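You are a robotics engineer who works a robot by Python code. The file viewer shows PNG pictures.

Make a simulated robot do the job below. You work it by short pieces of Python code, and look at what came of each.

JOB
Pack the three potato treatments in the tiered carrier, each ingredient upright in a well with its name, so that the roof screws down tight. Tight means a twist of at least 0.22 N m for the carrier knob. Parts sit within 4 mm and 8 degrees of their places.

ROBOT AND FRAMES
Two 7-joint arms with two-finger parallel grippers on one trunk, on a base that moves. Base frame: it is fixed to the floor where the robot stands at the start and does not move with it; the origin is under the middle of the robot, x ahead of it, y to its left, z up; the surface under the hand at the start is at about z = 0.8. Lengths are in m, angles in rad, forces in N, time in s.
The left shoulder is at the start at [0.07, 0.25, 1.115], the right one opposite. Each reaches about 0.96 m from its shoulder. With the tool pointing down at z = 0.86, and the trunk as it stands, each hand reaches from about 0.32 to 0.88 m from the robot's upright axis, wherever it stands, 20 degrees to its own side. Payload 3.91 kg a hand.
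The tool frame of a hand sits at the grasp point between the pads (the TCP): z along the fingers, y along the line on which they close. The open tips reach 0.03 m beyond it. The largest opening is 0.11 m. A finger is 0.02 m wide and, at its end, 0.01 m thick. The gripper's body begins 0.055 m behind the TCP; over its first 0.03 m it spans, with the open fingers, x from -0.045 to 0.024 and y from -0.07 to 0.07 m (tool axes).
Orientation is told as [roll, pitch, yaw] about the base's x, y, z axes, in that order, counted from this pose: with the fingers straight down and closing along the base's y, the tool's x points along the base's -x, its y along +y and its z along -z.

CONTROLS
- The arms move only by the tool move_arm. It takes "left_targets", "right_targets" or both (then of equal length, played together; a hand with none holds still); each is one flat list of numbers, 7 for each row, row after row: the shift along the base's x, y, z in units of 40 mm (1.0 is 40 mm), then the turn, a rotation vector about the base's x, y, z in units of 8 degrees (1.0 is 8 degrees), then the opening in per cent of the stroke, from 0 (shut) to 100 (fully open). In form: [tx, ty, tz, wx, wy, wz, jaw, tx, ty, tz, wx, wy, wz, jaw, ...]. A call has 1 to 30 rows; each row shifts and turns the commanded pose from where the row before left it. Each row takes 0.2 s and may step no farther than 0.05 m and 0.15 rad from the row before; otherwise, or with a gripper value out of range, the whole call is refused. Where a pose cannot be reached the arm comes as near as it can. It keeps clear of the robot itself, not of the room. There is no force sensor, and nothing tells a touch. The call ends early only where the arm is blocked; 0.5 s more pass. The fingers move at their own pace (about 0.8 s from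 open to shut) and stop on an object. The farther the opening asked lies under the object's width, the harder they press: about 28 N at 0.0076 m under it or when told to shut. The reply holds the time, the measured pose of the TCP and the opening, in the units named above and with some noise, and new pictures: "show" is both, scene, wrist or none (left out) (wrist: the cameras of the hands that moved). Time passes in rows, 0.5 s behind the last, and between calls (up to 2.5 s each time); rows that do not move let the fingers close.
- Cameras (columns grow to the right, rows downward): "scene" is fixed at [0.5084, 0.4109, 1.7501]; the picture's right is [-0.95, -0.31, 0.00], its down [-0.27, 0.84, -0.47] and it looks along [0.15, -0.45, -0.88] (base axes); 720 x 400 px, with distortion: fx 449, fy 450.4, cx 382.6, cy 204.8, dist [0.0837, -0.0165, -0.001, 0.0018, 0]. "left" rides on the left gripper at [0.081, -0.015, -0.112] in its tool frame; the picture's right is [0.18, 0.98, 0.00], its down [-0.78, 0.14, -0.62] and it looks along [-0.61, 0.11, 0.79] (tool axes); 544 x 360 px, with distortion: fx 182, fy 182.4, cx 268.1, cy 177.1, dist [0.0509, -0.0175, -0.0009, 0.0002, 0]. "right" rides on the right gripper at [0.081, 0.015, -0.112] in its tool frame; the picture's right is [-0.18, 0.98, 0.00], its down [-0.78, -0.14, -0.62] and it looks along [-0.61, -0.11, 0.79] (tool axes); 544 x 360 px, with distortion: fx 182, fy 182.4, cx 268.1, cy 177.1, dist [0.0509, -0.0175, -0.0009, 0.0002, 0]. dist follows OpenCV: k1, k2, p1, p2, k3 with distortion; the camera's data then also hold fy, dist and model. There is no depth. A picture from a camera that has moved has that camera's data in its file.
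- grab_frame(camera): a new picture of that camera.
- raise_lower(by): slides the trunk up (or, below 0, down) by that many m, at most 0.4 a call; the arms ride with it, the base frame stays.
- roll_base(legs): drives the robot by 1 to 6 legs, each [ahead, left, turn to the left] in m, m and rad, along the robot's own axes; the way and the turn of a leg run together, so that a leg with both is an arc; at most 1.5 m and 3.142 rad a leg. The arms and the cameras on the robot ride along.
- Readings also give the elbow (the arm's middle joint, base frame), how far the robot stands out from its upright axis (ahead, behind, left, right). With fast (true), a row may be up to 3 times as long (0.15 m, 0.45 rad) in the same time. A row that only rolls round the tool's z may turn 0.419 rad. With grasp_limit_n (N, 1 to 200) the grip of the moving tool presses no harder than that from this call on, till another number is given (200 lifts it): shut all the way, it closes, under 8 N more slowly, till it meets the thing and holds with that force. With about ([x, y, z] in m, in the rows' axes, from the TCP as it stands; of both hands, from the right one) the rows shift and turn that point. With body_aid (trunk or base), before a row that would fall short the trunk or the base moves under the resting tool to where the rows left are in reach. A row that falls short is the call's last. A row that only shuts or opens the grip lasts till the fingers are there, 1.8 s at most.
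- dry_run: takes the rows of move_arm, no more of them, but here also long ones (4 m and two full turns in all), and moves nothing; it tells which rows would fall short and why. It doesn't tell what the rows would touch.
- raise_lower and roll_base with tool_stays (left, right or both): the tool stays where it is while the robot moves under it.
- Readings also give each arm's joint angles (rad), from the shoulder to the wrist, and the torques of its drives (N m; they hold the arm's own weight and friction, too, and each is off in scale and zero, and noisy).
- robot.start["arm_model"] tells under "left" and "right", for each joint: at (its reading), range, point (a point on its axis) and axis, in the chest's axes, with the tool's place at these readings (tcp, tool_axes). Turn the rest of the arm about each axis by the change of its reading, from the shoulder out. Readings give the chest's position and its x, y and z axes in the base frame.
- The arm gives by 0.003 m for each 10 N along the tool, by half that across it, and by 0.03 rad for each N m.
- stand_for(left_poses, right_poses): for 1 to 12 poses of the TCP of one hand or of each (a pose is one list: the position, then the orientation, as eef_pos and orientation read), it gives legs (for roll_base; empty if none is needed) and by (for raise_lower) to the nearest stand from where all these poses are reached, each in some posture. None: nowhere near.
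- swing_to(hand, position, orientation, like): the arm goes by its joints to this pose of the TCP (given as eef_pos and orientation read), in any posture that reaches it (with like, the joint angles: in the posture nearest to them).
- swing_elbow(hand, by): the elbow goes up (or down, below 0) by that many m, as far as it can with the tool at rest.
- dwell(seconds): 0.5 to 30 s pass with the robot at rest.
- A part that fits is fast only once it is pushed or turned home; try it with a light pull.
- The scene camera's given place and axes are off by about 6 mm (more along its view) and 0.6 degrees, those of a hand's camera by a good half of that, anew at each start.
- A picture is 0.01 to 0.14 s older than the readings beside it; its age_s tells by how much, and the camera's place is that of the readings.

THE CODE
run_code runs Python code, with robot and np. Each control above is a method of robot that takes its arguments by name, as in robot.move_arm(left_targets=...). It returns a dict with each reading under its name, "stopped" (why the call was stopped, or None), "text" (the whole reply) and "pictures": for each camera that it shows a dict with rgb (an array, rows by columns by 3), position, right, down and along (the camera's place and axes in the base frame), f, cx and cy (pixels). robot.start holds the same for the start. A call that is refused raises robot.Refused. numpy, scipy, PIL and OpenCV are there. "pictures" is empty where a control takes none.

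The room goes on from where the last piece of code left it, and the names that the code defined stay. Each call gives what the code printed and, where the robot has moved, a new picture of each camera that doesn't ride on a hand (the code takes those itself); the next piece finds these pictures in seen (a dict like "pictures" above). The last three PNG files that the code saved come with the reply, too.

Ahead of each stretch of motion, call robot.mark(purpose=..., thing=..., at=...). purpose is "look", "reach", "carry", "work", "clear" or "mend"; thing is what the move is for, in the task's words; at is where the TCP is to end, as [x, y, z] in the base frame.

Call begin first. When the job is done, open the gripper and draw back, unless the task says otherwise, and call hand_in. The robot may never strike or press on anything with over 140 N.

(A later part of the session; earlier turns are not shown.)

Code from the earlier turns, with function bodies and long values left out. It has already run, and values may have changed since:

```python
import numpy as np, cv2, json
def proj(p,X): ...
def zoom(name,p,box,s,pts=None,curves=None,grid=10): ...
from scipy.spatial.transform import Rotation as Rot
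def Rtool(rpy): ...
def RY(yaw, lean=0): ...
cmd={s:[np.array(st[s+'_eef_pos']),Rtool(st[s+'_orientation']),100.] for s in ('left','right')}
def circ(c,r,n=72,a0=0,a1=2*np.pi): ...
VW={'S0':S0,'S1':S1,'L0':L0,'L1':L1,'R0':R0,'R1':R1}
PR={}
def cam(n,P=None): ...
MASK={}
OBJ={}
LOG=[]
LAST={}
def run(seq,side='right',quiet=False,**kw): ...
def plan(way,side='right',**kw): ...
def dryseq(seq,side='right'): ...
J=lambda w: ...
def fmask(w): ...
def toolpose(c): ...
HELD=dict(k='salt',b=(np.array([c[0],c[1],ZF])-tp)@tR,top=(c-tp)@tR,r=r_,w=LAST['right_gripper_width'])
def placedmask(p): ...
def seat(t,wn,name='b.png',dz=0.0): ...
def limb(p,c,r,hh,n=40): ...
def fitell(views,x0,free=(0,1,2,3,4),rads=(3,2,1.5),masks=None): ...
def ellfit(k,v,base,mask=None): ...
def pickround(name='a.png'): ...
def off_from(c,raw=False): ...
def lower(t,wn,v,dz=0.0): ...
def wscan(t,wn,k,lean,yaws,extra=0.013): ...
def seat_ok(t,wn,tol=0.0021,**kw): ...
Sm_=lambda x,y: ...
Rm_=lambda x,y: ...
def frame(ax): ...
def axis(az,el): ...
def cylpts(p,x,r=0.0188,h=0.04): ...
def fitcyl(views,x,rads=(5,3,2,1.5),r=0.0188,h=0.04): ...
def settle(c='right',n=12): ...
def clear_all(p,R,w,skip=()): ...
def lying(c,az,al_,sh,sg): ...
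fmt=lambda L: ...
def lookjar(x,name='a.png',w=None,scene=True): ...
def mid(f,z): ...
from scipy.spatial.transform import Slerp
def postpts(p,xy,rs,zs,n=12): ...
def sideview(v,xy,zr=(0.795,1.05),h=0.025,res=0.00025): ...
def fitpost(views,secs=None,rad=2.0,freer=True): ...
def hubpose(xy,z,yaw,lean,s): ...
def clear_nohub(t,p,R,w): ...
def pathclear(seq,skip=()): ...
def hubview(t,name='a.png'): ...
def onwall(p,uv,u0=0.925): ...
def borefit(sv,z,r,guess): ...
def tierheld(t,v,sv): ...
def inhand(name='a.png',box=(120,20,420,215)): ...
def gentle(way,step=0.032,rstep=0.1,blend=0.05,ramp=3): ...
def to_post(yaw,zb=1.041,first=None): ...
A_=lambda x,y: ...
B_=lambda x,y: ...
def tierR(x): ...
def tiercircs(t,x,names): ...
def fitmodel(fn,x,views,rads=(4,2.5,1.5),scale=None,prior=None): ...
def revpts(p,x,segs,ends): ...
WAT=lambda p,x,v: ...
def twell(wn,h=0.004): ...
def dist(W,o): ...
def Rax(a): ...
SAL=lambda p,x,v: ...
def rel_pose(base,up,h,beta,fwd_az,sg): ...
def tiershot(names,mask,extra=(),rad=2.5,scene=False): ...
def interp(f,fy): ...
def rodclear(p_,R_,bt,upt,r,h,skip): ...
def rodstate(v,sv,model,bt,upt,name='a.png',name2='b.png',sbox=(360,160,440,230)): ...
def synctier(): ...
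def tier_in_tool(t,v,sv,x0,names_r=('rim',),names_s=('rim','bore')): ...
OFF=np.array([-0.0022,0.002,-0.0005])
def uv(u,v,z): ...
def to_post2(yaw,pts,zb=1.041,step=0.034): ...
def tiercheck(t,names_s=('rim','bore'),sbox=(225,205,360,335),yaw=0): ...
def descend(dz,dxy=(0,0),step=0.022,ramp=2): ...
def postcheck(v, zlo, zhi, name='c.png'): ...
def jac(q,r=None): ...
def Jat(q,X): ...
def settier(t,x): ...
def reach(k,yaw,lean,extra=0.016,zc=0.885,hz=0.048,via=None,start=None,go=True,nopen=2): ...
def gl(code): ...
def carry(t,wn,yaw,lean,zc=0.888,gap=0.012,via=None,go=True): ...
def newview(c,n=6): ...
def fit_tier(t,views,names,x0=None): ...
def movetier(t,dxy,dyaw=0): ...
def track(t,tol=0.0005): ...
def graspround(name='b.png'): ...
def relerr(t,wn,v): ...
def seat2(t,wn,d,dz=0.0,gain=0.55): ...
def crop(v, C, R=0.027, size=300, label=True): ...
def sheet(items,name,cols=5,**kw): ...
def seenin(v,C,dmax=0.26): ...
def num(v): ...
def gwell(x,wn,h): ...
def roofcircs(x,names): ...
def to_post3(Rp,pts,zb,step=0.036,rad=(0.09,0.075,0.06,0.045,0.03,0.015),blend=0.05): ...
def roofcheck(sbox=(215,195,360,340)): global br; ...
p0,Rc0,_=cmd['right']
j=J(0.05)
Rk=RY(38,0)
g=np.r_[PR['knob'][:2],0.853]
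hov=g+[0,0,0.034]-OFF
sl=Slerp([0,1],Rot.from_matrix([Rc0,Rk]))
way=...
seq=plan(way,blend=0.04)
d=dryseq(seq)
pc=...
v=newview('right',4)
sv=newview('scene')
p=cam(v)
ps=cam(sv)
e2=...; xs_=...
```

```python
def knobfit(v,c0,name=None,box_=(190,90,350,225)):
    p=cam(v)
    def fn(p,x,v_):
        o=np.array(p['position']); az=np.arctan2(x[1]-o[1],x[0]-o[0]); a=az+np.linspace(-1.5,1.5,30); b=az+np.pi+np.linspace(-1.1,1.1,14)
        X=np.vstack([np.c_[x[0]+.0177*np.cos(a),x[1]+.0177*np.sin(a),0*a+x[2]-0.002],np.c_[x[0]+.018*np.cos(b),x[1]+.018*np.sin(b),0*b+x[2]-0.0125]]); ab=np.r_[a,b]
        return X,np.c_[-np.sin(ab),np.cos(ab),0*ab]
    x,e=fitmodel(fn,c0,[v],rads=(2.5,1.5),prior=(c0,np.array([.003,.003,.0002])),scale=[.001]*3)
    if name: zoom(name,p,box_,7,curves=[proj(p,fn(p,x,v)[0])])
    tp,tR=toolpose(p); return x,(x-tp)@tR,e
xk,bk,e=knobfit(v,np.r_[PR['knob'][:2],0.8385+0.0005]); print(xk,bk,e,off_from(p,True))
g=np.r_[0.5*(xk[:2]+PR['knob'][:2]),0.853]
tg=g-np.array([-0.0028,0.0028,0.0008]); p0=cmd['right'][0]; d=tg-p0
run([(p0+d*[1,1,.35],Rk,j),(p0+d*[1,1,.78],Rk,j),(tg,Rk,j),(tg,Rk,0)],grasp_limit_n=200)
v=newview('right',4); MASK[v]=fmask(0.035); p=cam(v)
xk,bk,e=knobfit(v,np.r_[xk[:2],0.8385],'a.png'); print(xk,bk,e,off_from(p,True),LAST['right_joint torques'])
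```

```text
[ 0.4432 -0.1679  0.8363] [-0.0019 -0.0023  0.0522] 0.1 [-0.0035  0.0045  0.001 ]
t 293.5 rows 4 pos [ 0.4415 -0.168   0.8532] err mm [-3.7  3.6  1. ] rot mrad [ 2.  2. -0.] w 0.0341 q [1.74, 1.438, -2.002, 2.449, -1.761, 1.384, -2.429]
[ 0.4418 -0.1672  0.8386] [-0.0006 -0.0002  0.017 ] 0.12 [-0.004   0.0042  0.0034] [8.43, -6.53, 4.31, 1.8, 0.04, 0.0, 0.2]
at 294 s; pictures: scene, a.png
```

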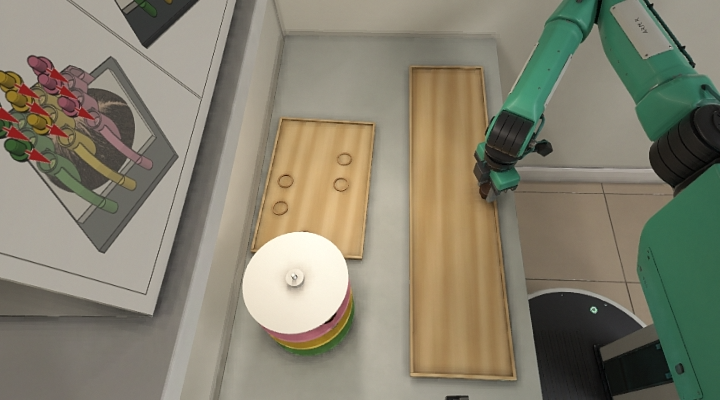

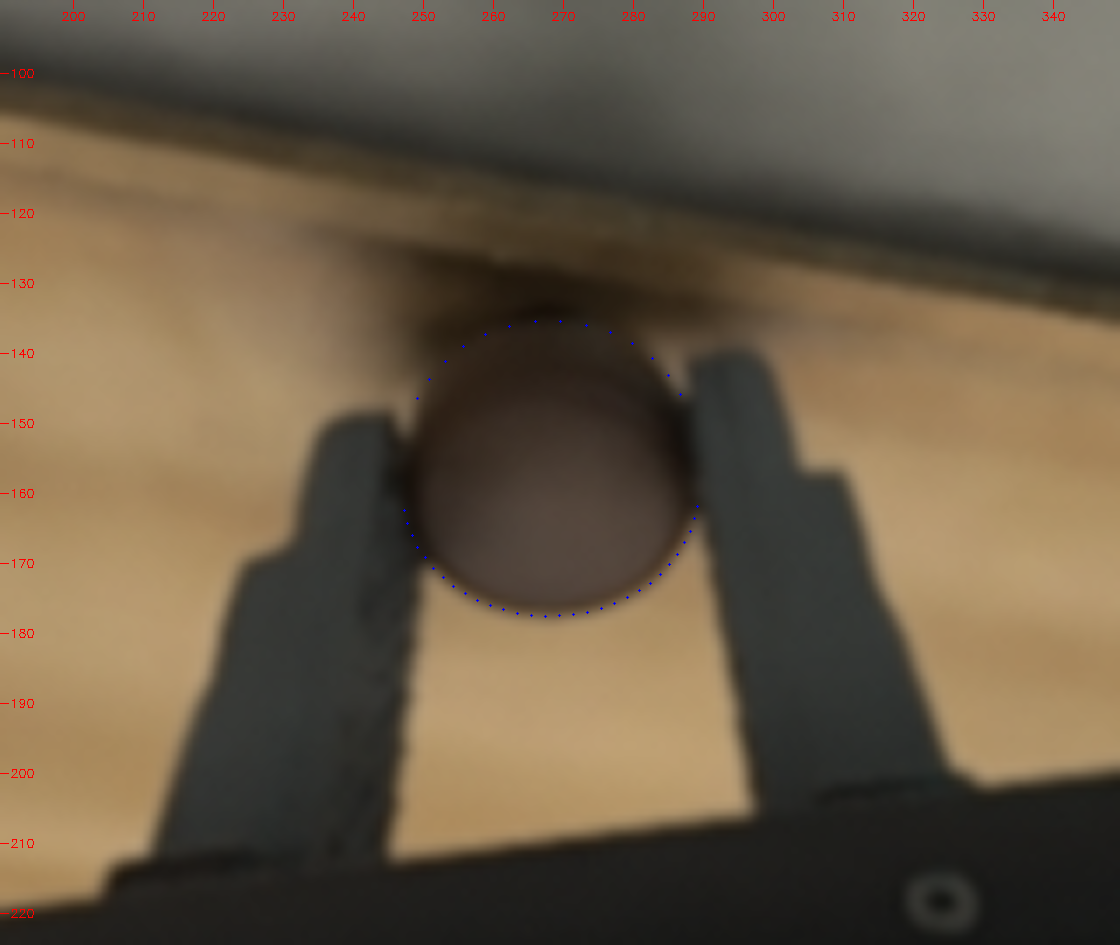

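```python
HELD.clear(); HELD.update(k='knob',t='knob',b=np.array([-0.0006,-0.0001,0.0495]),w=LAST['right_gripper_width'],ref=VW[v]['rgb'].copy())
OFFP=np.array([-0.0028,0.0036,0.0005])
seq=to_post3(RY(45,0),[(uv(0.378,-0.286,0.838),0),(uv(0.53,-0.17,0.885),0.4),(uv(0.645,-0.082,1.06),0.8),(uv(0.74,-0.012,1.052),1)],1.0365,step=0.04,rad=(0.0095,0.018))
robot.mark(purpose='carry',thing='carrier knob',at=[0.727,0.218,1.075])
run(seq); assert LAST['right_gripper_width']>0.032
def knobcheck(name='a.png',sname='b.png'):
    v=newview('right',4); MASK[v]=fmask(LAST['right_gripper_width']); sv=newview('scene',4); p=cam(v); tp,tR=toolpose(p)
    mk=MASK[v].copy(); xk,bk,e=knobfit(v,tp+tR@np.r_[HELD['b'][:2],0.0165])
    cv2.circle(MASK[v],(268,156),25,1,-1)
    x0=np.r_[PR['post'],1.0048,0,0]
    xr,e2=fitmodel(lambda p,x,v_:roofcircs(x,['rim']),x0,[v],rads=(3,2,1.5),prior=(x0,np.array([.003,.003,.002,.004,.004])))
    B=tp+tR@HELD['b']; Br=LOG[-1][3]+LOG[-1][4]@HELD['b']
    print('knob in tool',np.round(bk*1000,1),e,'| stem end - roof centre (cam)',np.round((B-xr[:3])*1000,1),e2,'| reading - post',np.round((Br-np.r_[PR['post'],1.0048])*1000,1),'tau',LAST['right_joint torques'])
    zoom(name,p,(160,50,380,225),5,curves=[proj(p,roofcircs(xr,['rim','boss'])[0])])
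    zoom(sname,cam(sv),(225,205,365,360),6); return v,sv
v,sv=knobcheck(); print(LAST["right joints allow a turn about the tool's z of"])
```

```text
18 every row is in reach [(371, 'tier_g'), (366, 'tier_g'), (335, 'tier_g'), (298, 'tier_g'), (260, 'tier_y'), (222, 'tier_y'), (186, 'tier_y'), (158, 'tier_p'), (131, 'tier_p'), (108, 'tier_p'), (82, 'roof'), (62, 'roof'), (51, 'roof'), (51, 'roof'), (44, 'post'), (22, 'post'), (12, 'post'), (9, 'post')]
t 298.1 rows 18 pos [0.7251 0.2176 1.0857] err mm [-4.5  3.5  0.2] rot mrad [ 0.  0. -2.] w 0.0341 q [1.873, 0.178, -1.719, 0.88, -1.285, 1.684, -2.876]
knob in tool [ 0.1 -0.3 16.6] 0.19 | stem end - roof centre (cam) [-1.4  0.  32.6] 0.1 | reading - post [-1.7 -0.1 31.4] tau [29.14, -1.94, 4.32, -2.24, 0.04, -0.05, 0.16]
[6.109, 0.0]
at 298 s; pictures: scene, a.png, b.png
```

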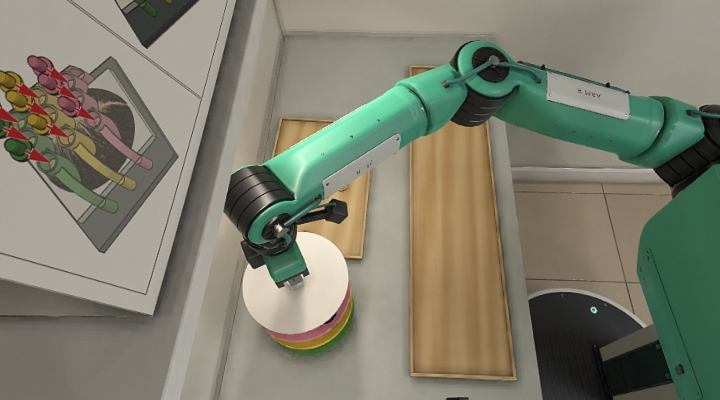

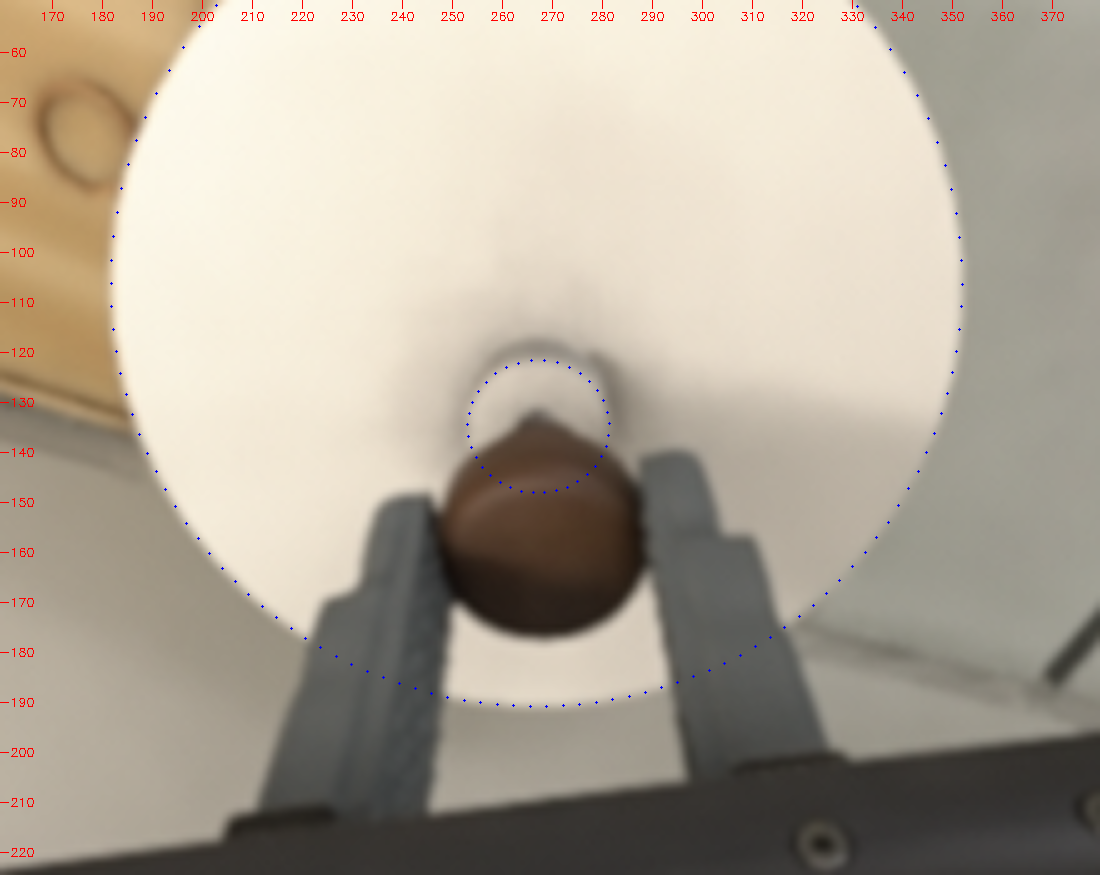

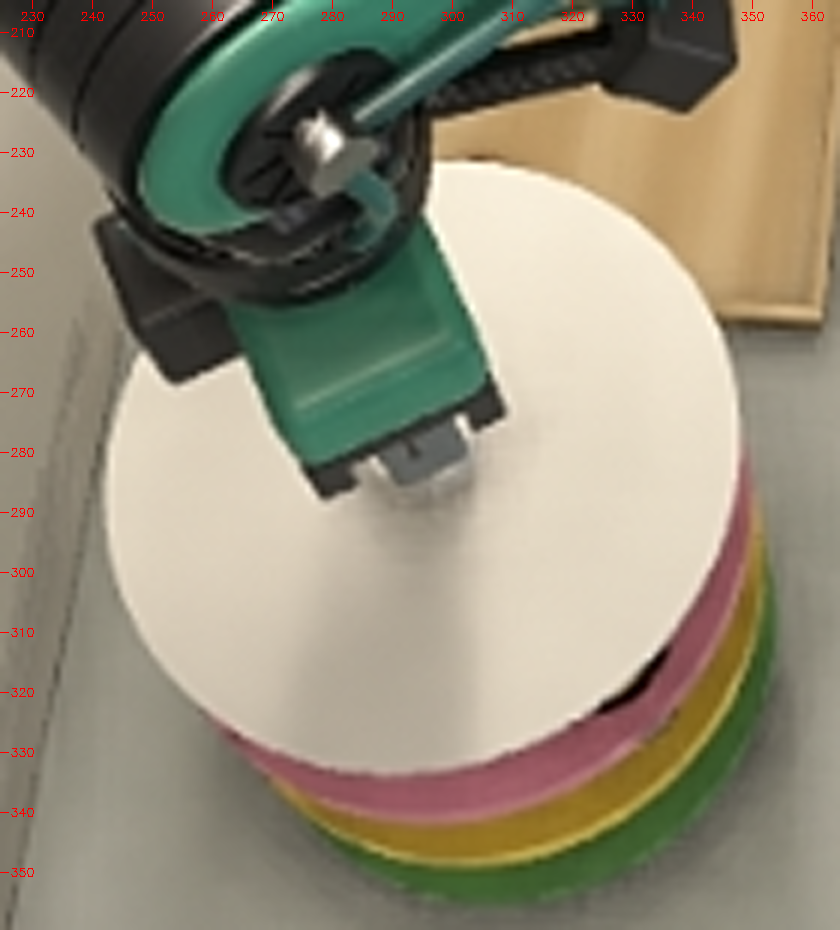

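```python
HELD['b']=np.array([-0.0003,-0.0001,0.0495])
p0,Rc0,_=cmd['right']; d=np.array([0.0014,0.0002,-0.013])
run([(p0+d*[1,1,f],Rc0,0) for f in (0.25,0.55,0.82,1.0)])
v,sv=knobcheck()
```

```text
t 299.2 rows 4 pos [0.7272 0.2185 1.0746] err mm [-3.8  4.2  2.1] rot mrad [ 3.  3. -2.] w 0.0341 q [1.855, 0.18, -1.721, 0.883, -1.292, 1.67, -2.88]
knob in tool [ 0.2 -0.3 16.5] 0.19 | stem end - roof centre (cam) [ 0.6  0.4 20.7] 0.1 | reading - post [ 0.1  0.7 20.3] tau [28.76, -0.93, 4.48, -3.42, -0.54, 0.04, 0.17]
at 299 s; pictures: scene, a.png, b.png
```

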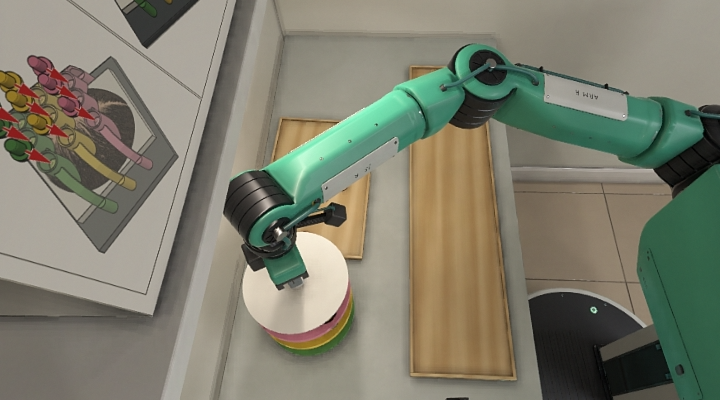

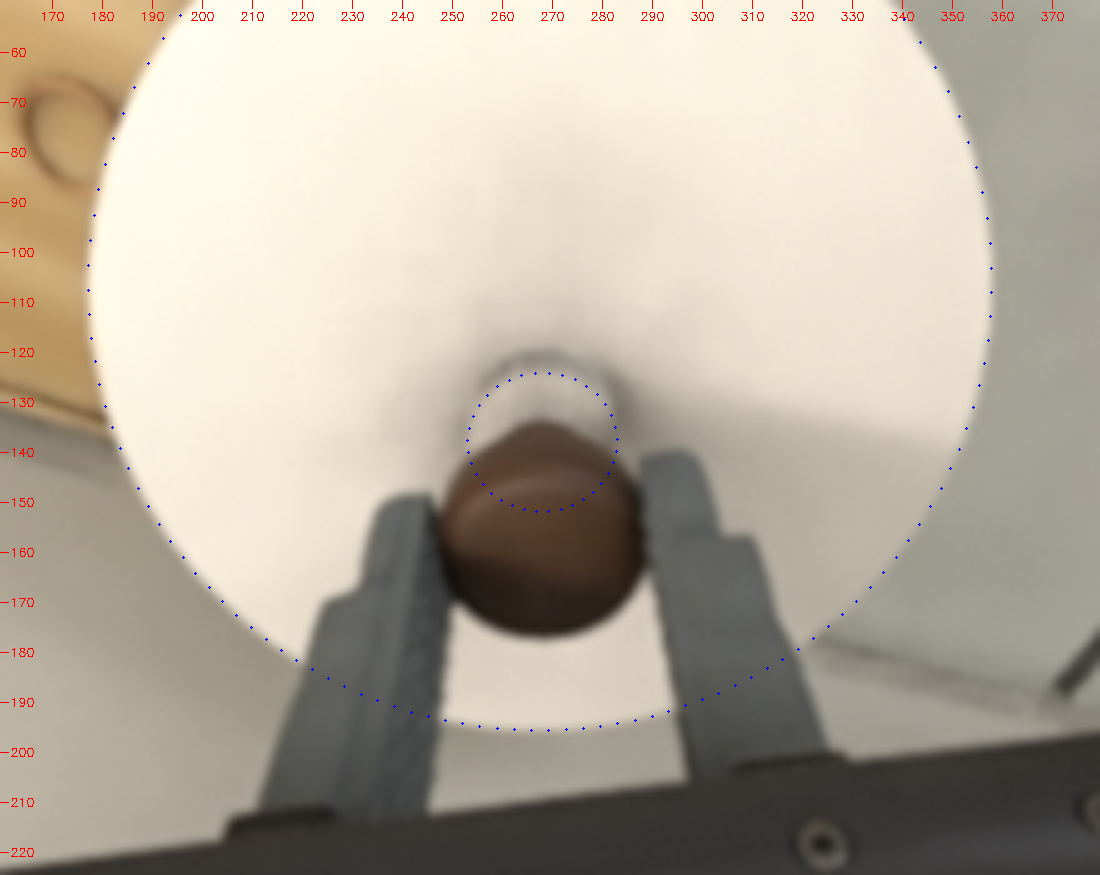

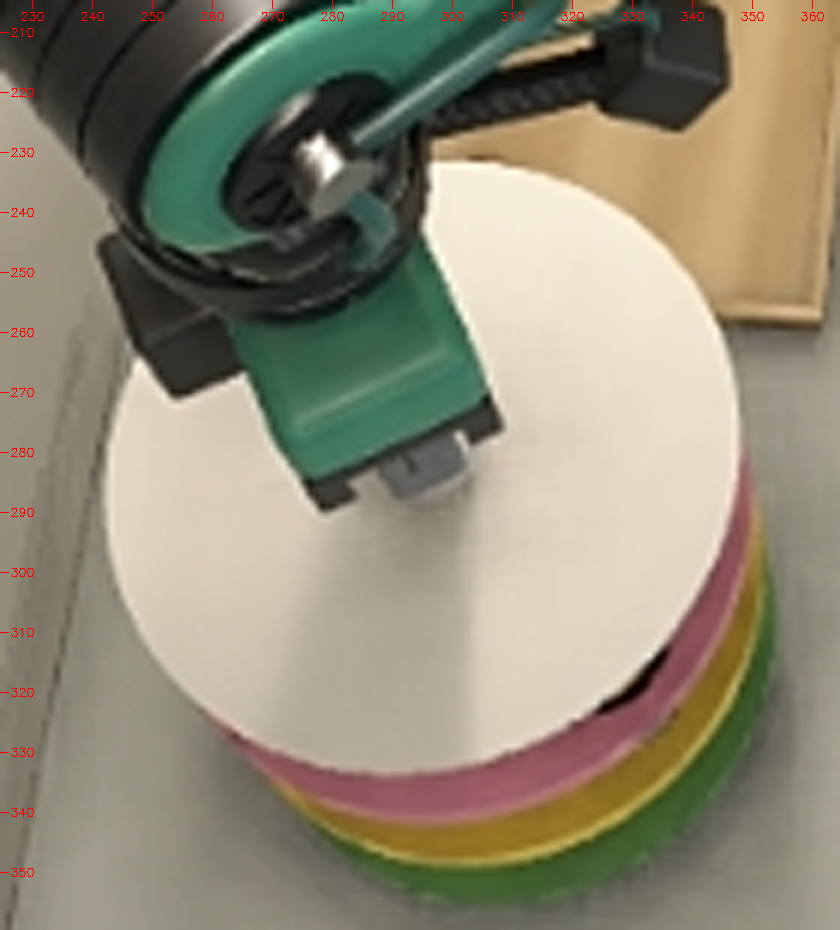

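```python
p0,Rc0,_=cmd['right']; d=np.array([0.0,-0.0004,-0.004])
run([(p0+d*[1,1,f],Rc0,0) for f in (0.6,1.0)])
v,sv=knobcheck()
```

```text
t 299.8 rows 2 pos [0.7278 0.2192 1.0696] err mm [-3.2  5.3  1.1] rot mrad [ 3.  3. -2.] w 0.0341 q [1.85, 0.183, -1.723, 0.888, -1.293, 1.663, -2.876]
knob in tool [ 0.2 -0.2 16.5] 0.21 | stem end - roof centre (cam) [ 0.3  1.  16. ] 0.1 | reading - post [ 0.7  1.4 15.3] tau [28.99, 0.24, 3.61, -2.98, -0.57, 0.03, 0.18]
at 300 s; pictures: scene, a.png, b.png
```

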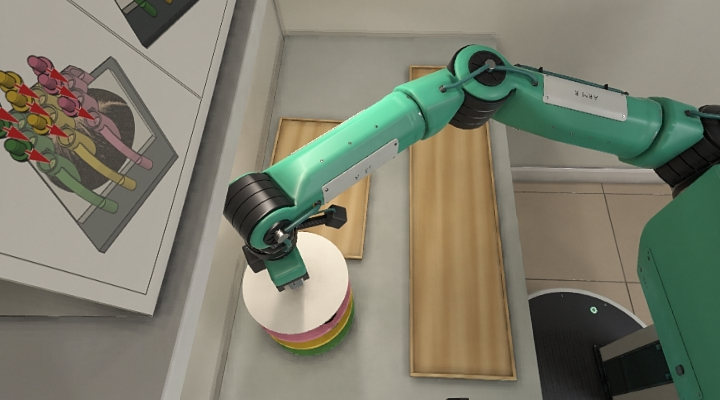

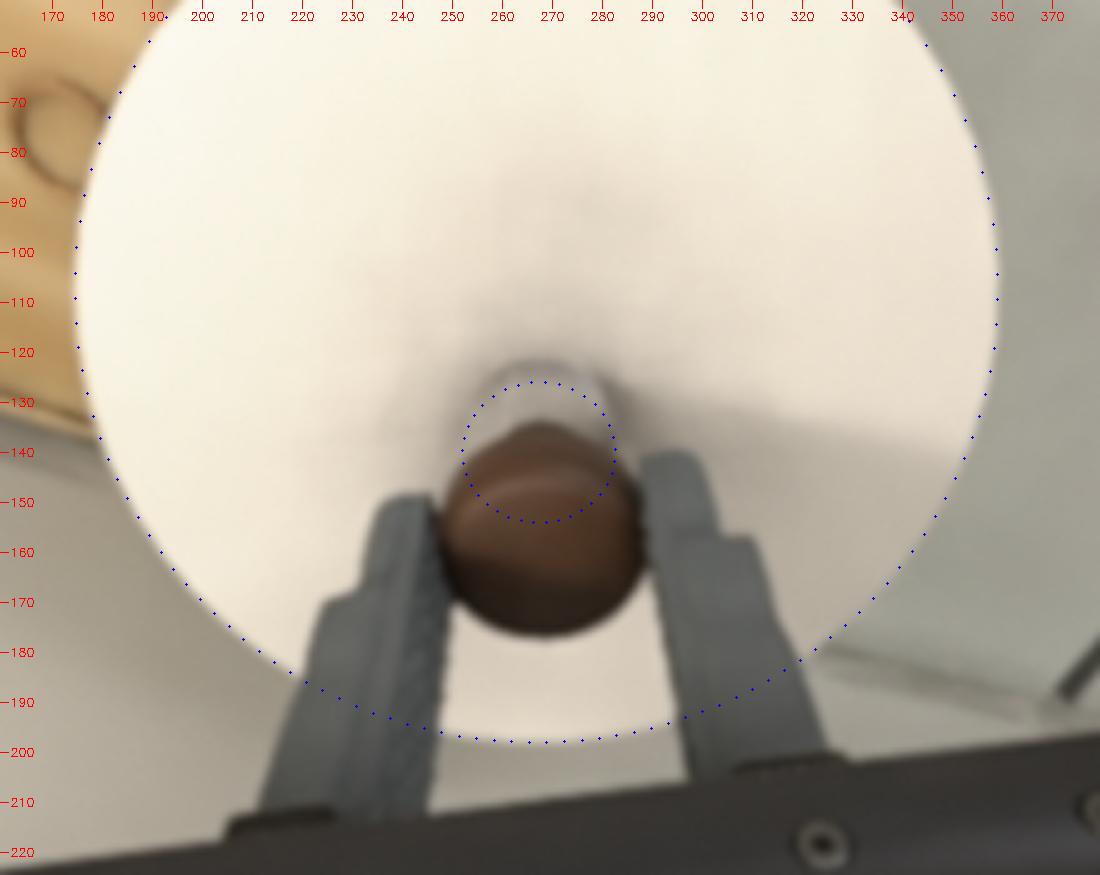

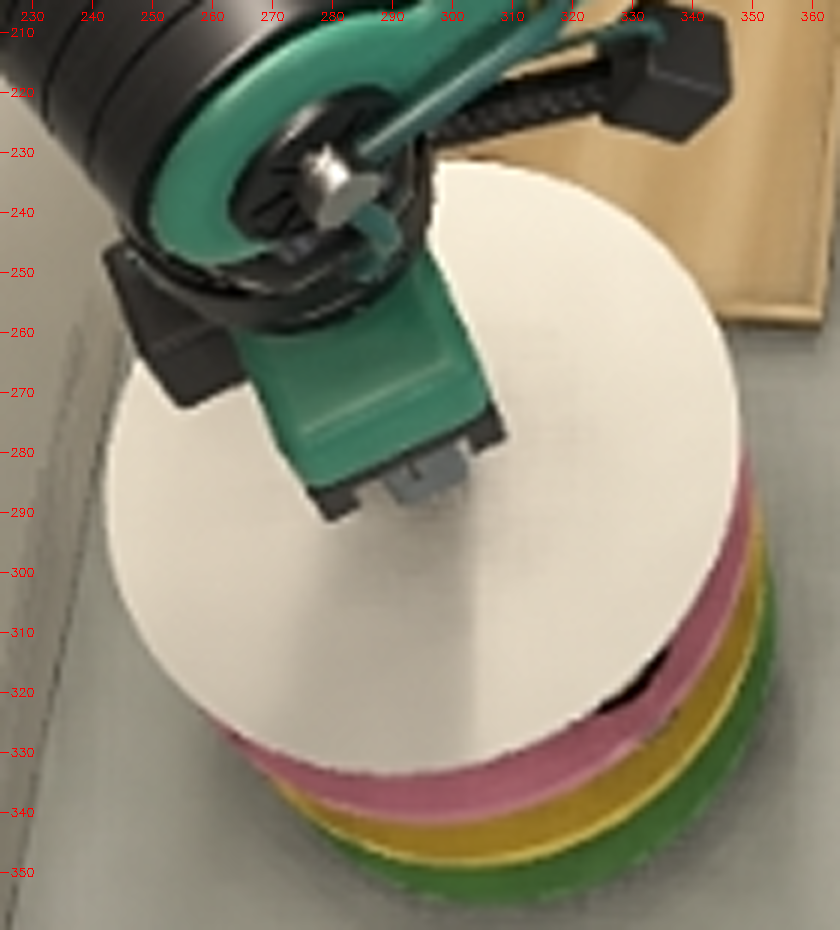

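```python
p0,Rc0,_=cmd['right']; d=np.array([-0.0002,-0.0009,-0.0045])
run([(p0+d*[1,1,f],Rc0,0) for f in (0.6,1.0)])
v,sv=knobcheck()
```

```text
t 300.5 rows 2 pos [0.7276 0.219  1.0696] err mm [-3.2  6.   5.6] rot mrad [ 5.  1. -1.] w 0.0341 q [1.848, 0.185, -1.721, 0.89, -1.295, 1.658, -2.876]
knob in tool [ 0.1 -0.2 16.6] 0.21 | stem end - roof centre (cam) [ 0.3  1.  16. ] 0.1 | reading - post [ 0.6  1.3 15.3] tau [21.33, 0.51, 1.4, -1.97, -0.71, 0.6, 0.15]
at 301 s; pictures: scene, a.png, b.png
```

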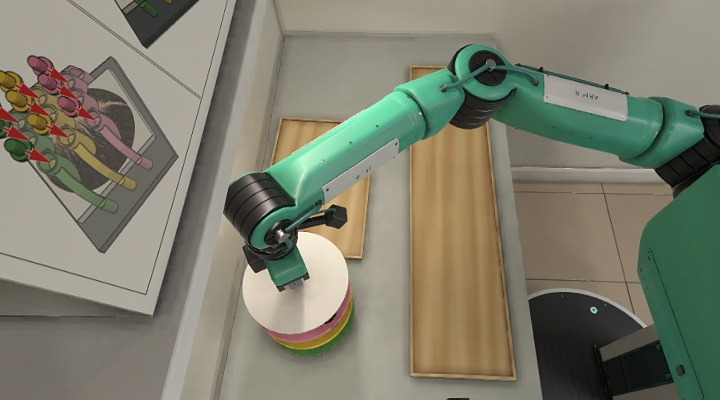

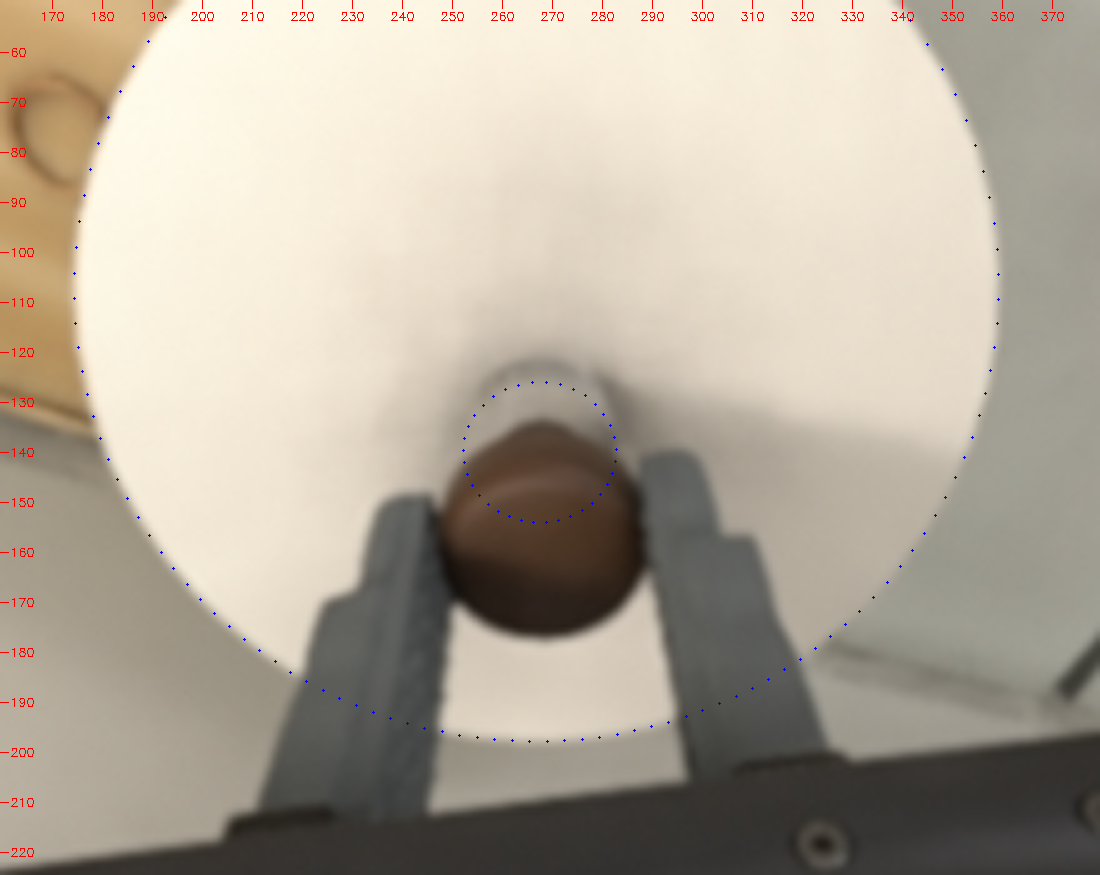

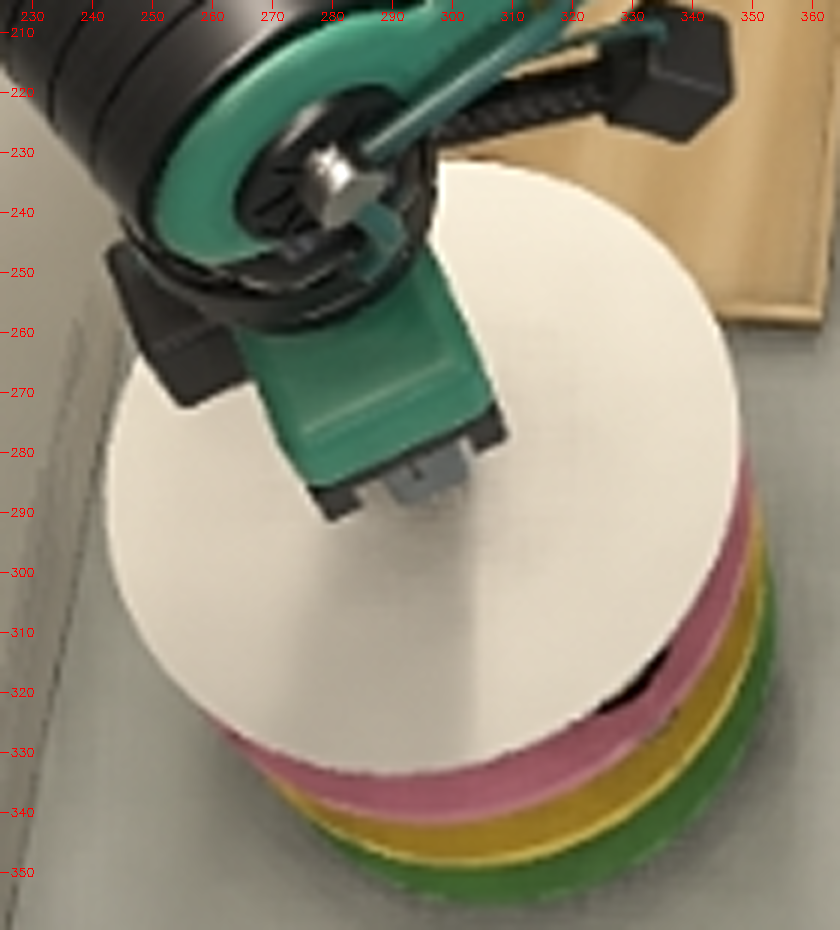

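```python
def readings(n=10):
    L=[robot.grab_frame(camera='left') for _ in range(n)]
    return {k:np.mean([r[k] for r in L],0) for k in ('right_joint torques','right_eef_pos','right_joint angles','right_orientation')},np.std([r['right_joint torques'][6] for r in L]),[r['time'] for r in L][::n-1]
TL=[]; YAW=[45.0]; TURNED=[0.0]
def state(tag=''):
    m,s,tt=readings(); Re=Rtool(m['right_orientation']); dr=Rot.from_matrix(Re@cmd['right'][1].T).as_rotvec()
    TL.append((TURNED[0],m['right_eef_pos'][2],m['right_joint torques'][6],dr[2],m['right_joint angles'][6]))
    print(tag,'turned %.2f z %.4f err'%(TURNED[0],m['right_eef_pos'][2]),np.round((m['right_eef_pos']-cmd['right'][0])*1000,1),'lag mrad %.1f'%(dr[2]*1000),'tau7 %.3f sd %.3f'%(m['right_joint torques'][6],s),'tau1 %.1f'%m['right_joint torques'][0],'j7 %.3f'%m['right_joint angles'][6],'w',LAST['right_gripper_width'],tt)
    return m
def turn(steps,jaw=0,count=True):
    p0=cmd['right'][0]; seq=[]
    for a in steps: YAW[0]-=np.degrees(a); seq.append((p0,RY(YAW[0],0),jaw))
    run(seq,quiet=True)
    if count: TURNED[0]+=sum(steps)
try: state('before')
except Exception as ex: print('no readings in grab_frame',ex)
robot.mark(purpose='work',thing='carrier knob',at=[0.727,0.218,1.066])
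turn([0.2,0.36,0.4,0.36,0.25]); print(LOG[-1][3],LOG[-1][7])
try: state()
except Exception as ex: print(ex)
v,sv=knobcheck()
```

```text
no readings in grab_frame 'right_joint torques'
[0.727  0.2182 1.0692] [24.02, -0.17, 1.8, -2.32, -0.53, 0.29, 0.17]
'right_joint torques'
knob in tool [-1.2 -0.3 17.9] 0.13 | stem end - roof centre (cam) [ 0.4  0.2 15.7] 0.1 | reading - post [ 0.2 -0.1 14.9] tau [24.02, -0.17, 1.8, -2.32, -0.53, 0.29, 0.17]
at 302 s; pictures: scene, a.png, b.png
```

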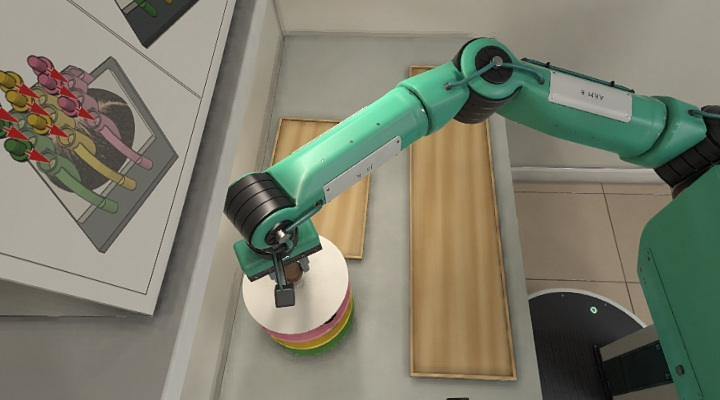

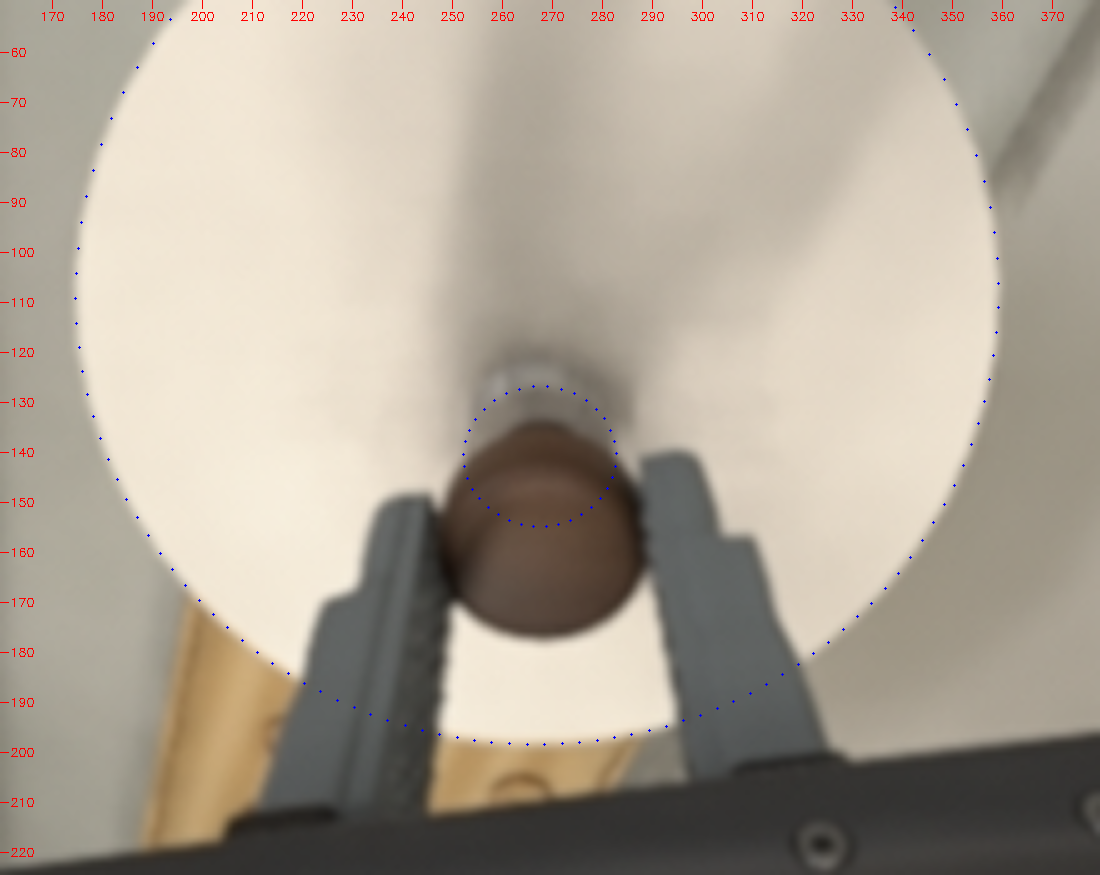

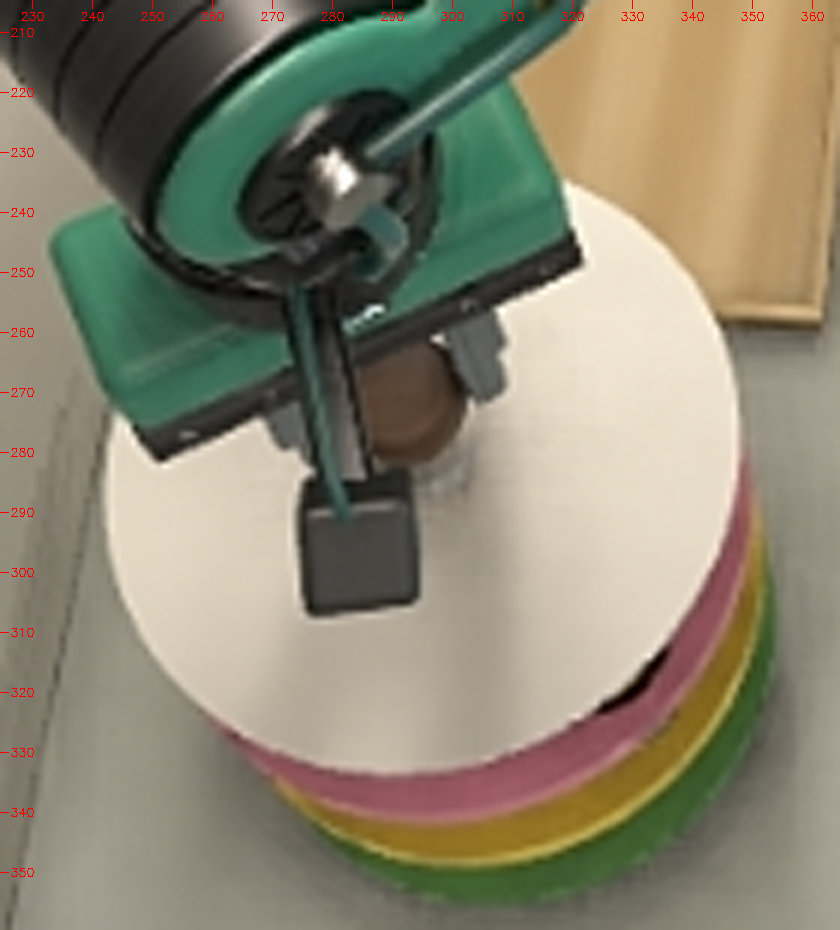

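```python
def state(tag=''):
    _,pc,Rc,pe,Re,w,q,tau=LOG[-1]; dr=Rot.from_matrix(Re@Rc.T).as_rotvec()
    TL.append((TURNED[0],pe[2],tau[6],dr[2],q[6]))
    print(tag,'turned %.2f z %.4f err'%(TURNED[0],pe[2]),np.round((pe-pc)*1000,1),'lag mrad %.1f'%(dr[2]*1000),'tau7 %.2f tau1 %.1f j7 %.3f'%(tau[6],tau[0],q[6]),'w',w,'t',LAST['time'])
state()
steps=[0.2]+[0.4]*9+[0.27,0.12]
print(dryseq([(cmd['right'][0],RY(YAW[0]-np.degrees(a),0),0) for a in np.cumsum(steps)]))
assert 'every' in dryseq([(cmd['right'][0],RY(YAW[0]-np.degrees(a),0),0) for a in np.cumsum(steps)])
turn(steps); state()
v,sv=knobcheck()
```

```text
turned 1.57 z 1.0692 err [-3.8  5.2  5.2] lag mrad 3.6 tau7 0.17 tau1 24.0 j7 -1.325 w 0.0341 t 301.9
every row is in reach
 turned 5.76 z 1.0685 err [-3.3  5.7  4.5] lag mrad 0.4 tau7 0.23 tau1 24.6 j7 2.780 w 0.0341 t 304.6
knob in tool [-0.4 -0.1 16.6] 0.14 | stem end - roof centre (cam) [ 0.   1.2 14.5] 0.1 | reading - post [ 0.5  1.3 14.2] tau [24.65, -0.07, 0.54, -4.61, -0.46, 0.9, 0.23]
at 305 s; pictures: scene, a.png, b.png
```

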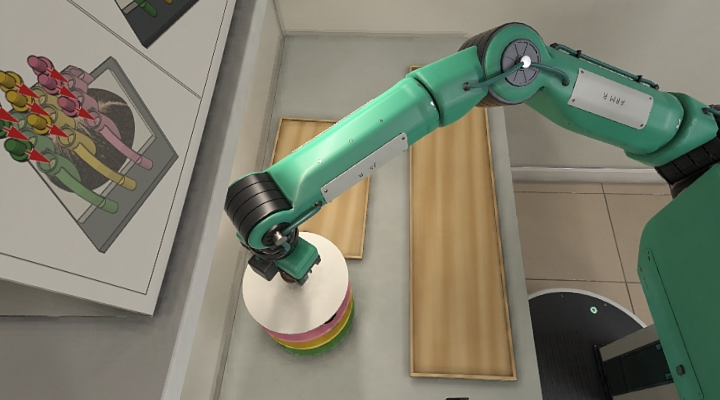

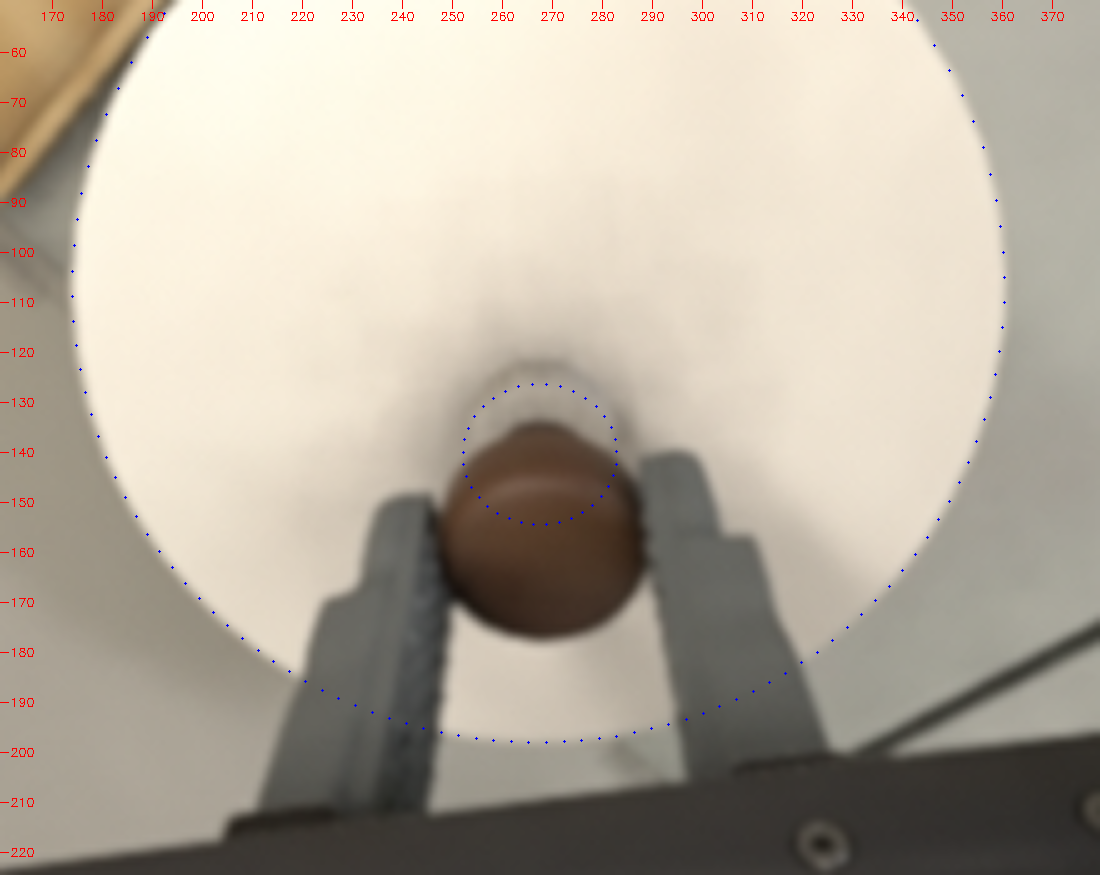

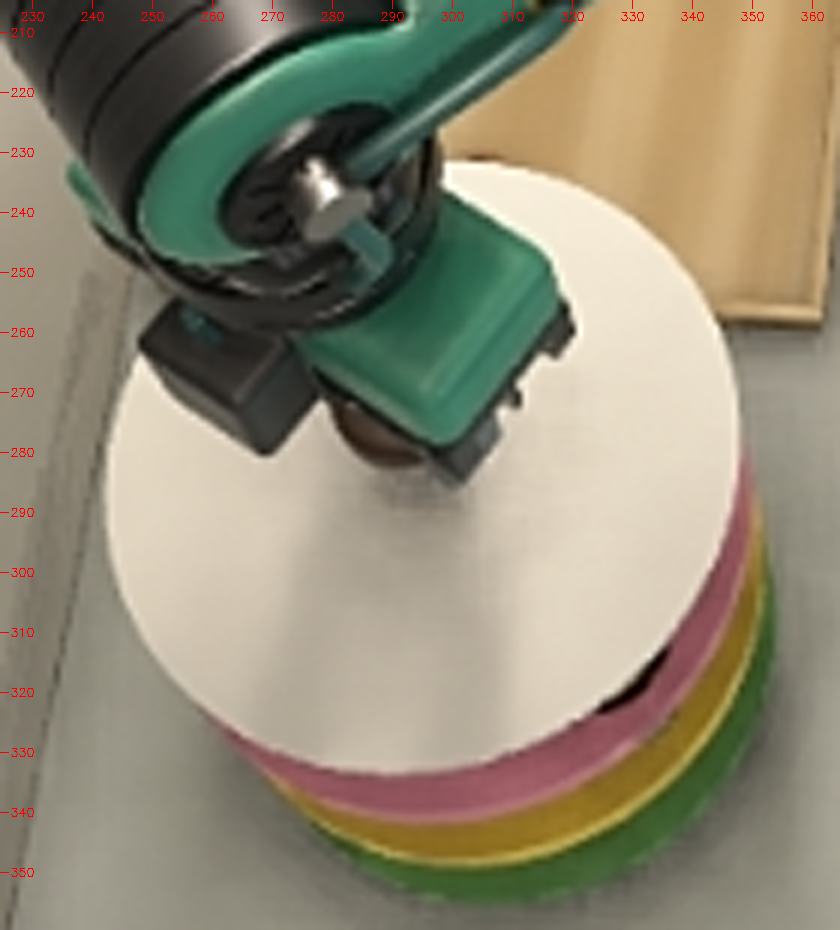

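```python
def regrip(back,dxyz,limit):
    p0=cmd['right'][0]+np.array(dxyz); R_=cmd['right'][1]; jo=J(0.047)
    n=int(np.ceil(back/0.41+0.8)); w_=np.ones(n); w_[0]=0.6; w_[-1]=0.55; steps=w_/w_.sum()*back; assert steps.max()<0.418
    seq=[(p0,R_,0),(p0,R_,jo)]
    for a in steps: YAW[0]+=np.degrees(a); seq.append((p0,RY(YAW[0],0),jo))
    seq+=[(p0,seq[-1][1],jo),(p0,seq[-1][1],0)]
    d=dryseq(seq); assert d.startswith('every'),d
    run(seq,quiet=True,grasp_limit_n=limit)
regrip(5.6,(0.0002,0.0012,0.0026),13); state('regripped')
assert 0.032<LAST['right_gripper_width']<0.037
turn([0.2,0.4,0.4,0.4,0.4,0.4,0.2]); state()
v,sv=knobcheck()
```

```text
regripped turned 5.76 z 1.0667 err [-3.5  4.   0.1] lag mrad 0.6 tau7 0.01 tau1 29.0 j7 -2.717 w 0.0346 t 309.5
 turned 8.16 z 1.0672 err [-5.3  3.3  0.6] lag mrad 0.6 tau7 0.17 tau1 30.4 j7 -0.342 w 0.0346 t 311.3
knob in tool [-0.7 -0.3 16.6] 0.13 | stem end - roof centre (cam) [-0.3 -0.2 13.5] 0.1 | reading - post [-2.1 -1.1 12.9] tau [30.4, 0.58, 3.17, -5.59, -0.89, -0.46, 0.17]
at 311 s; pictures: scene, a.png, b.png
```

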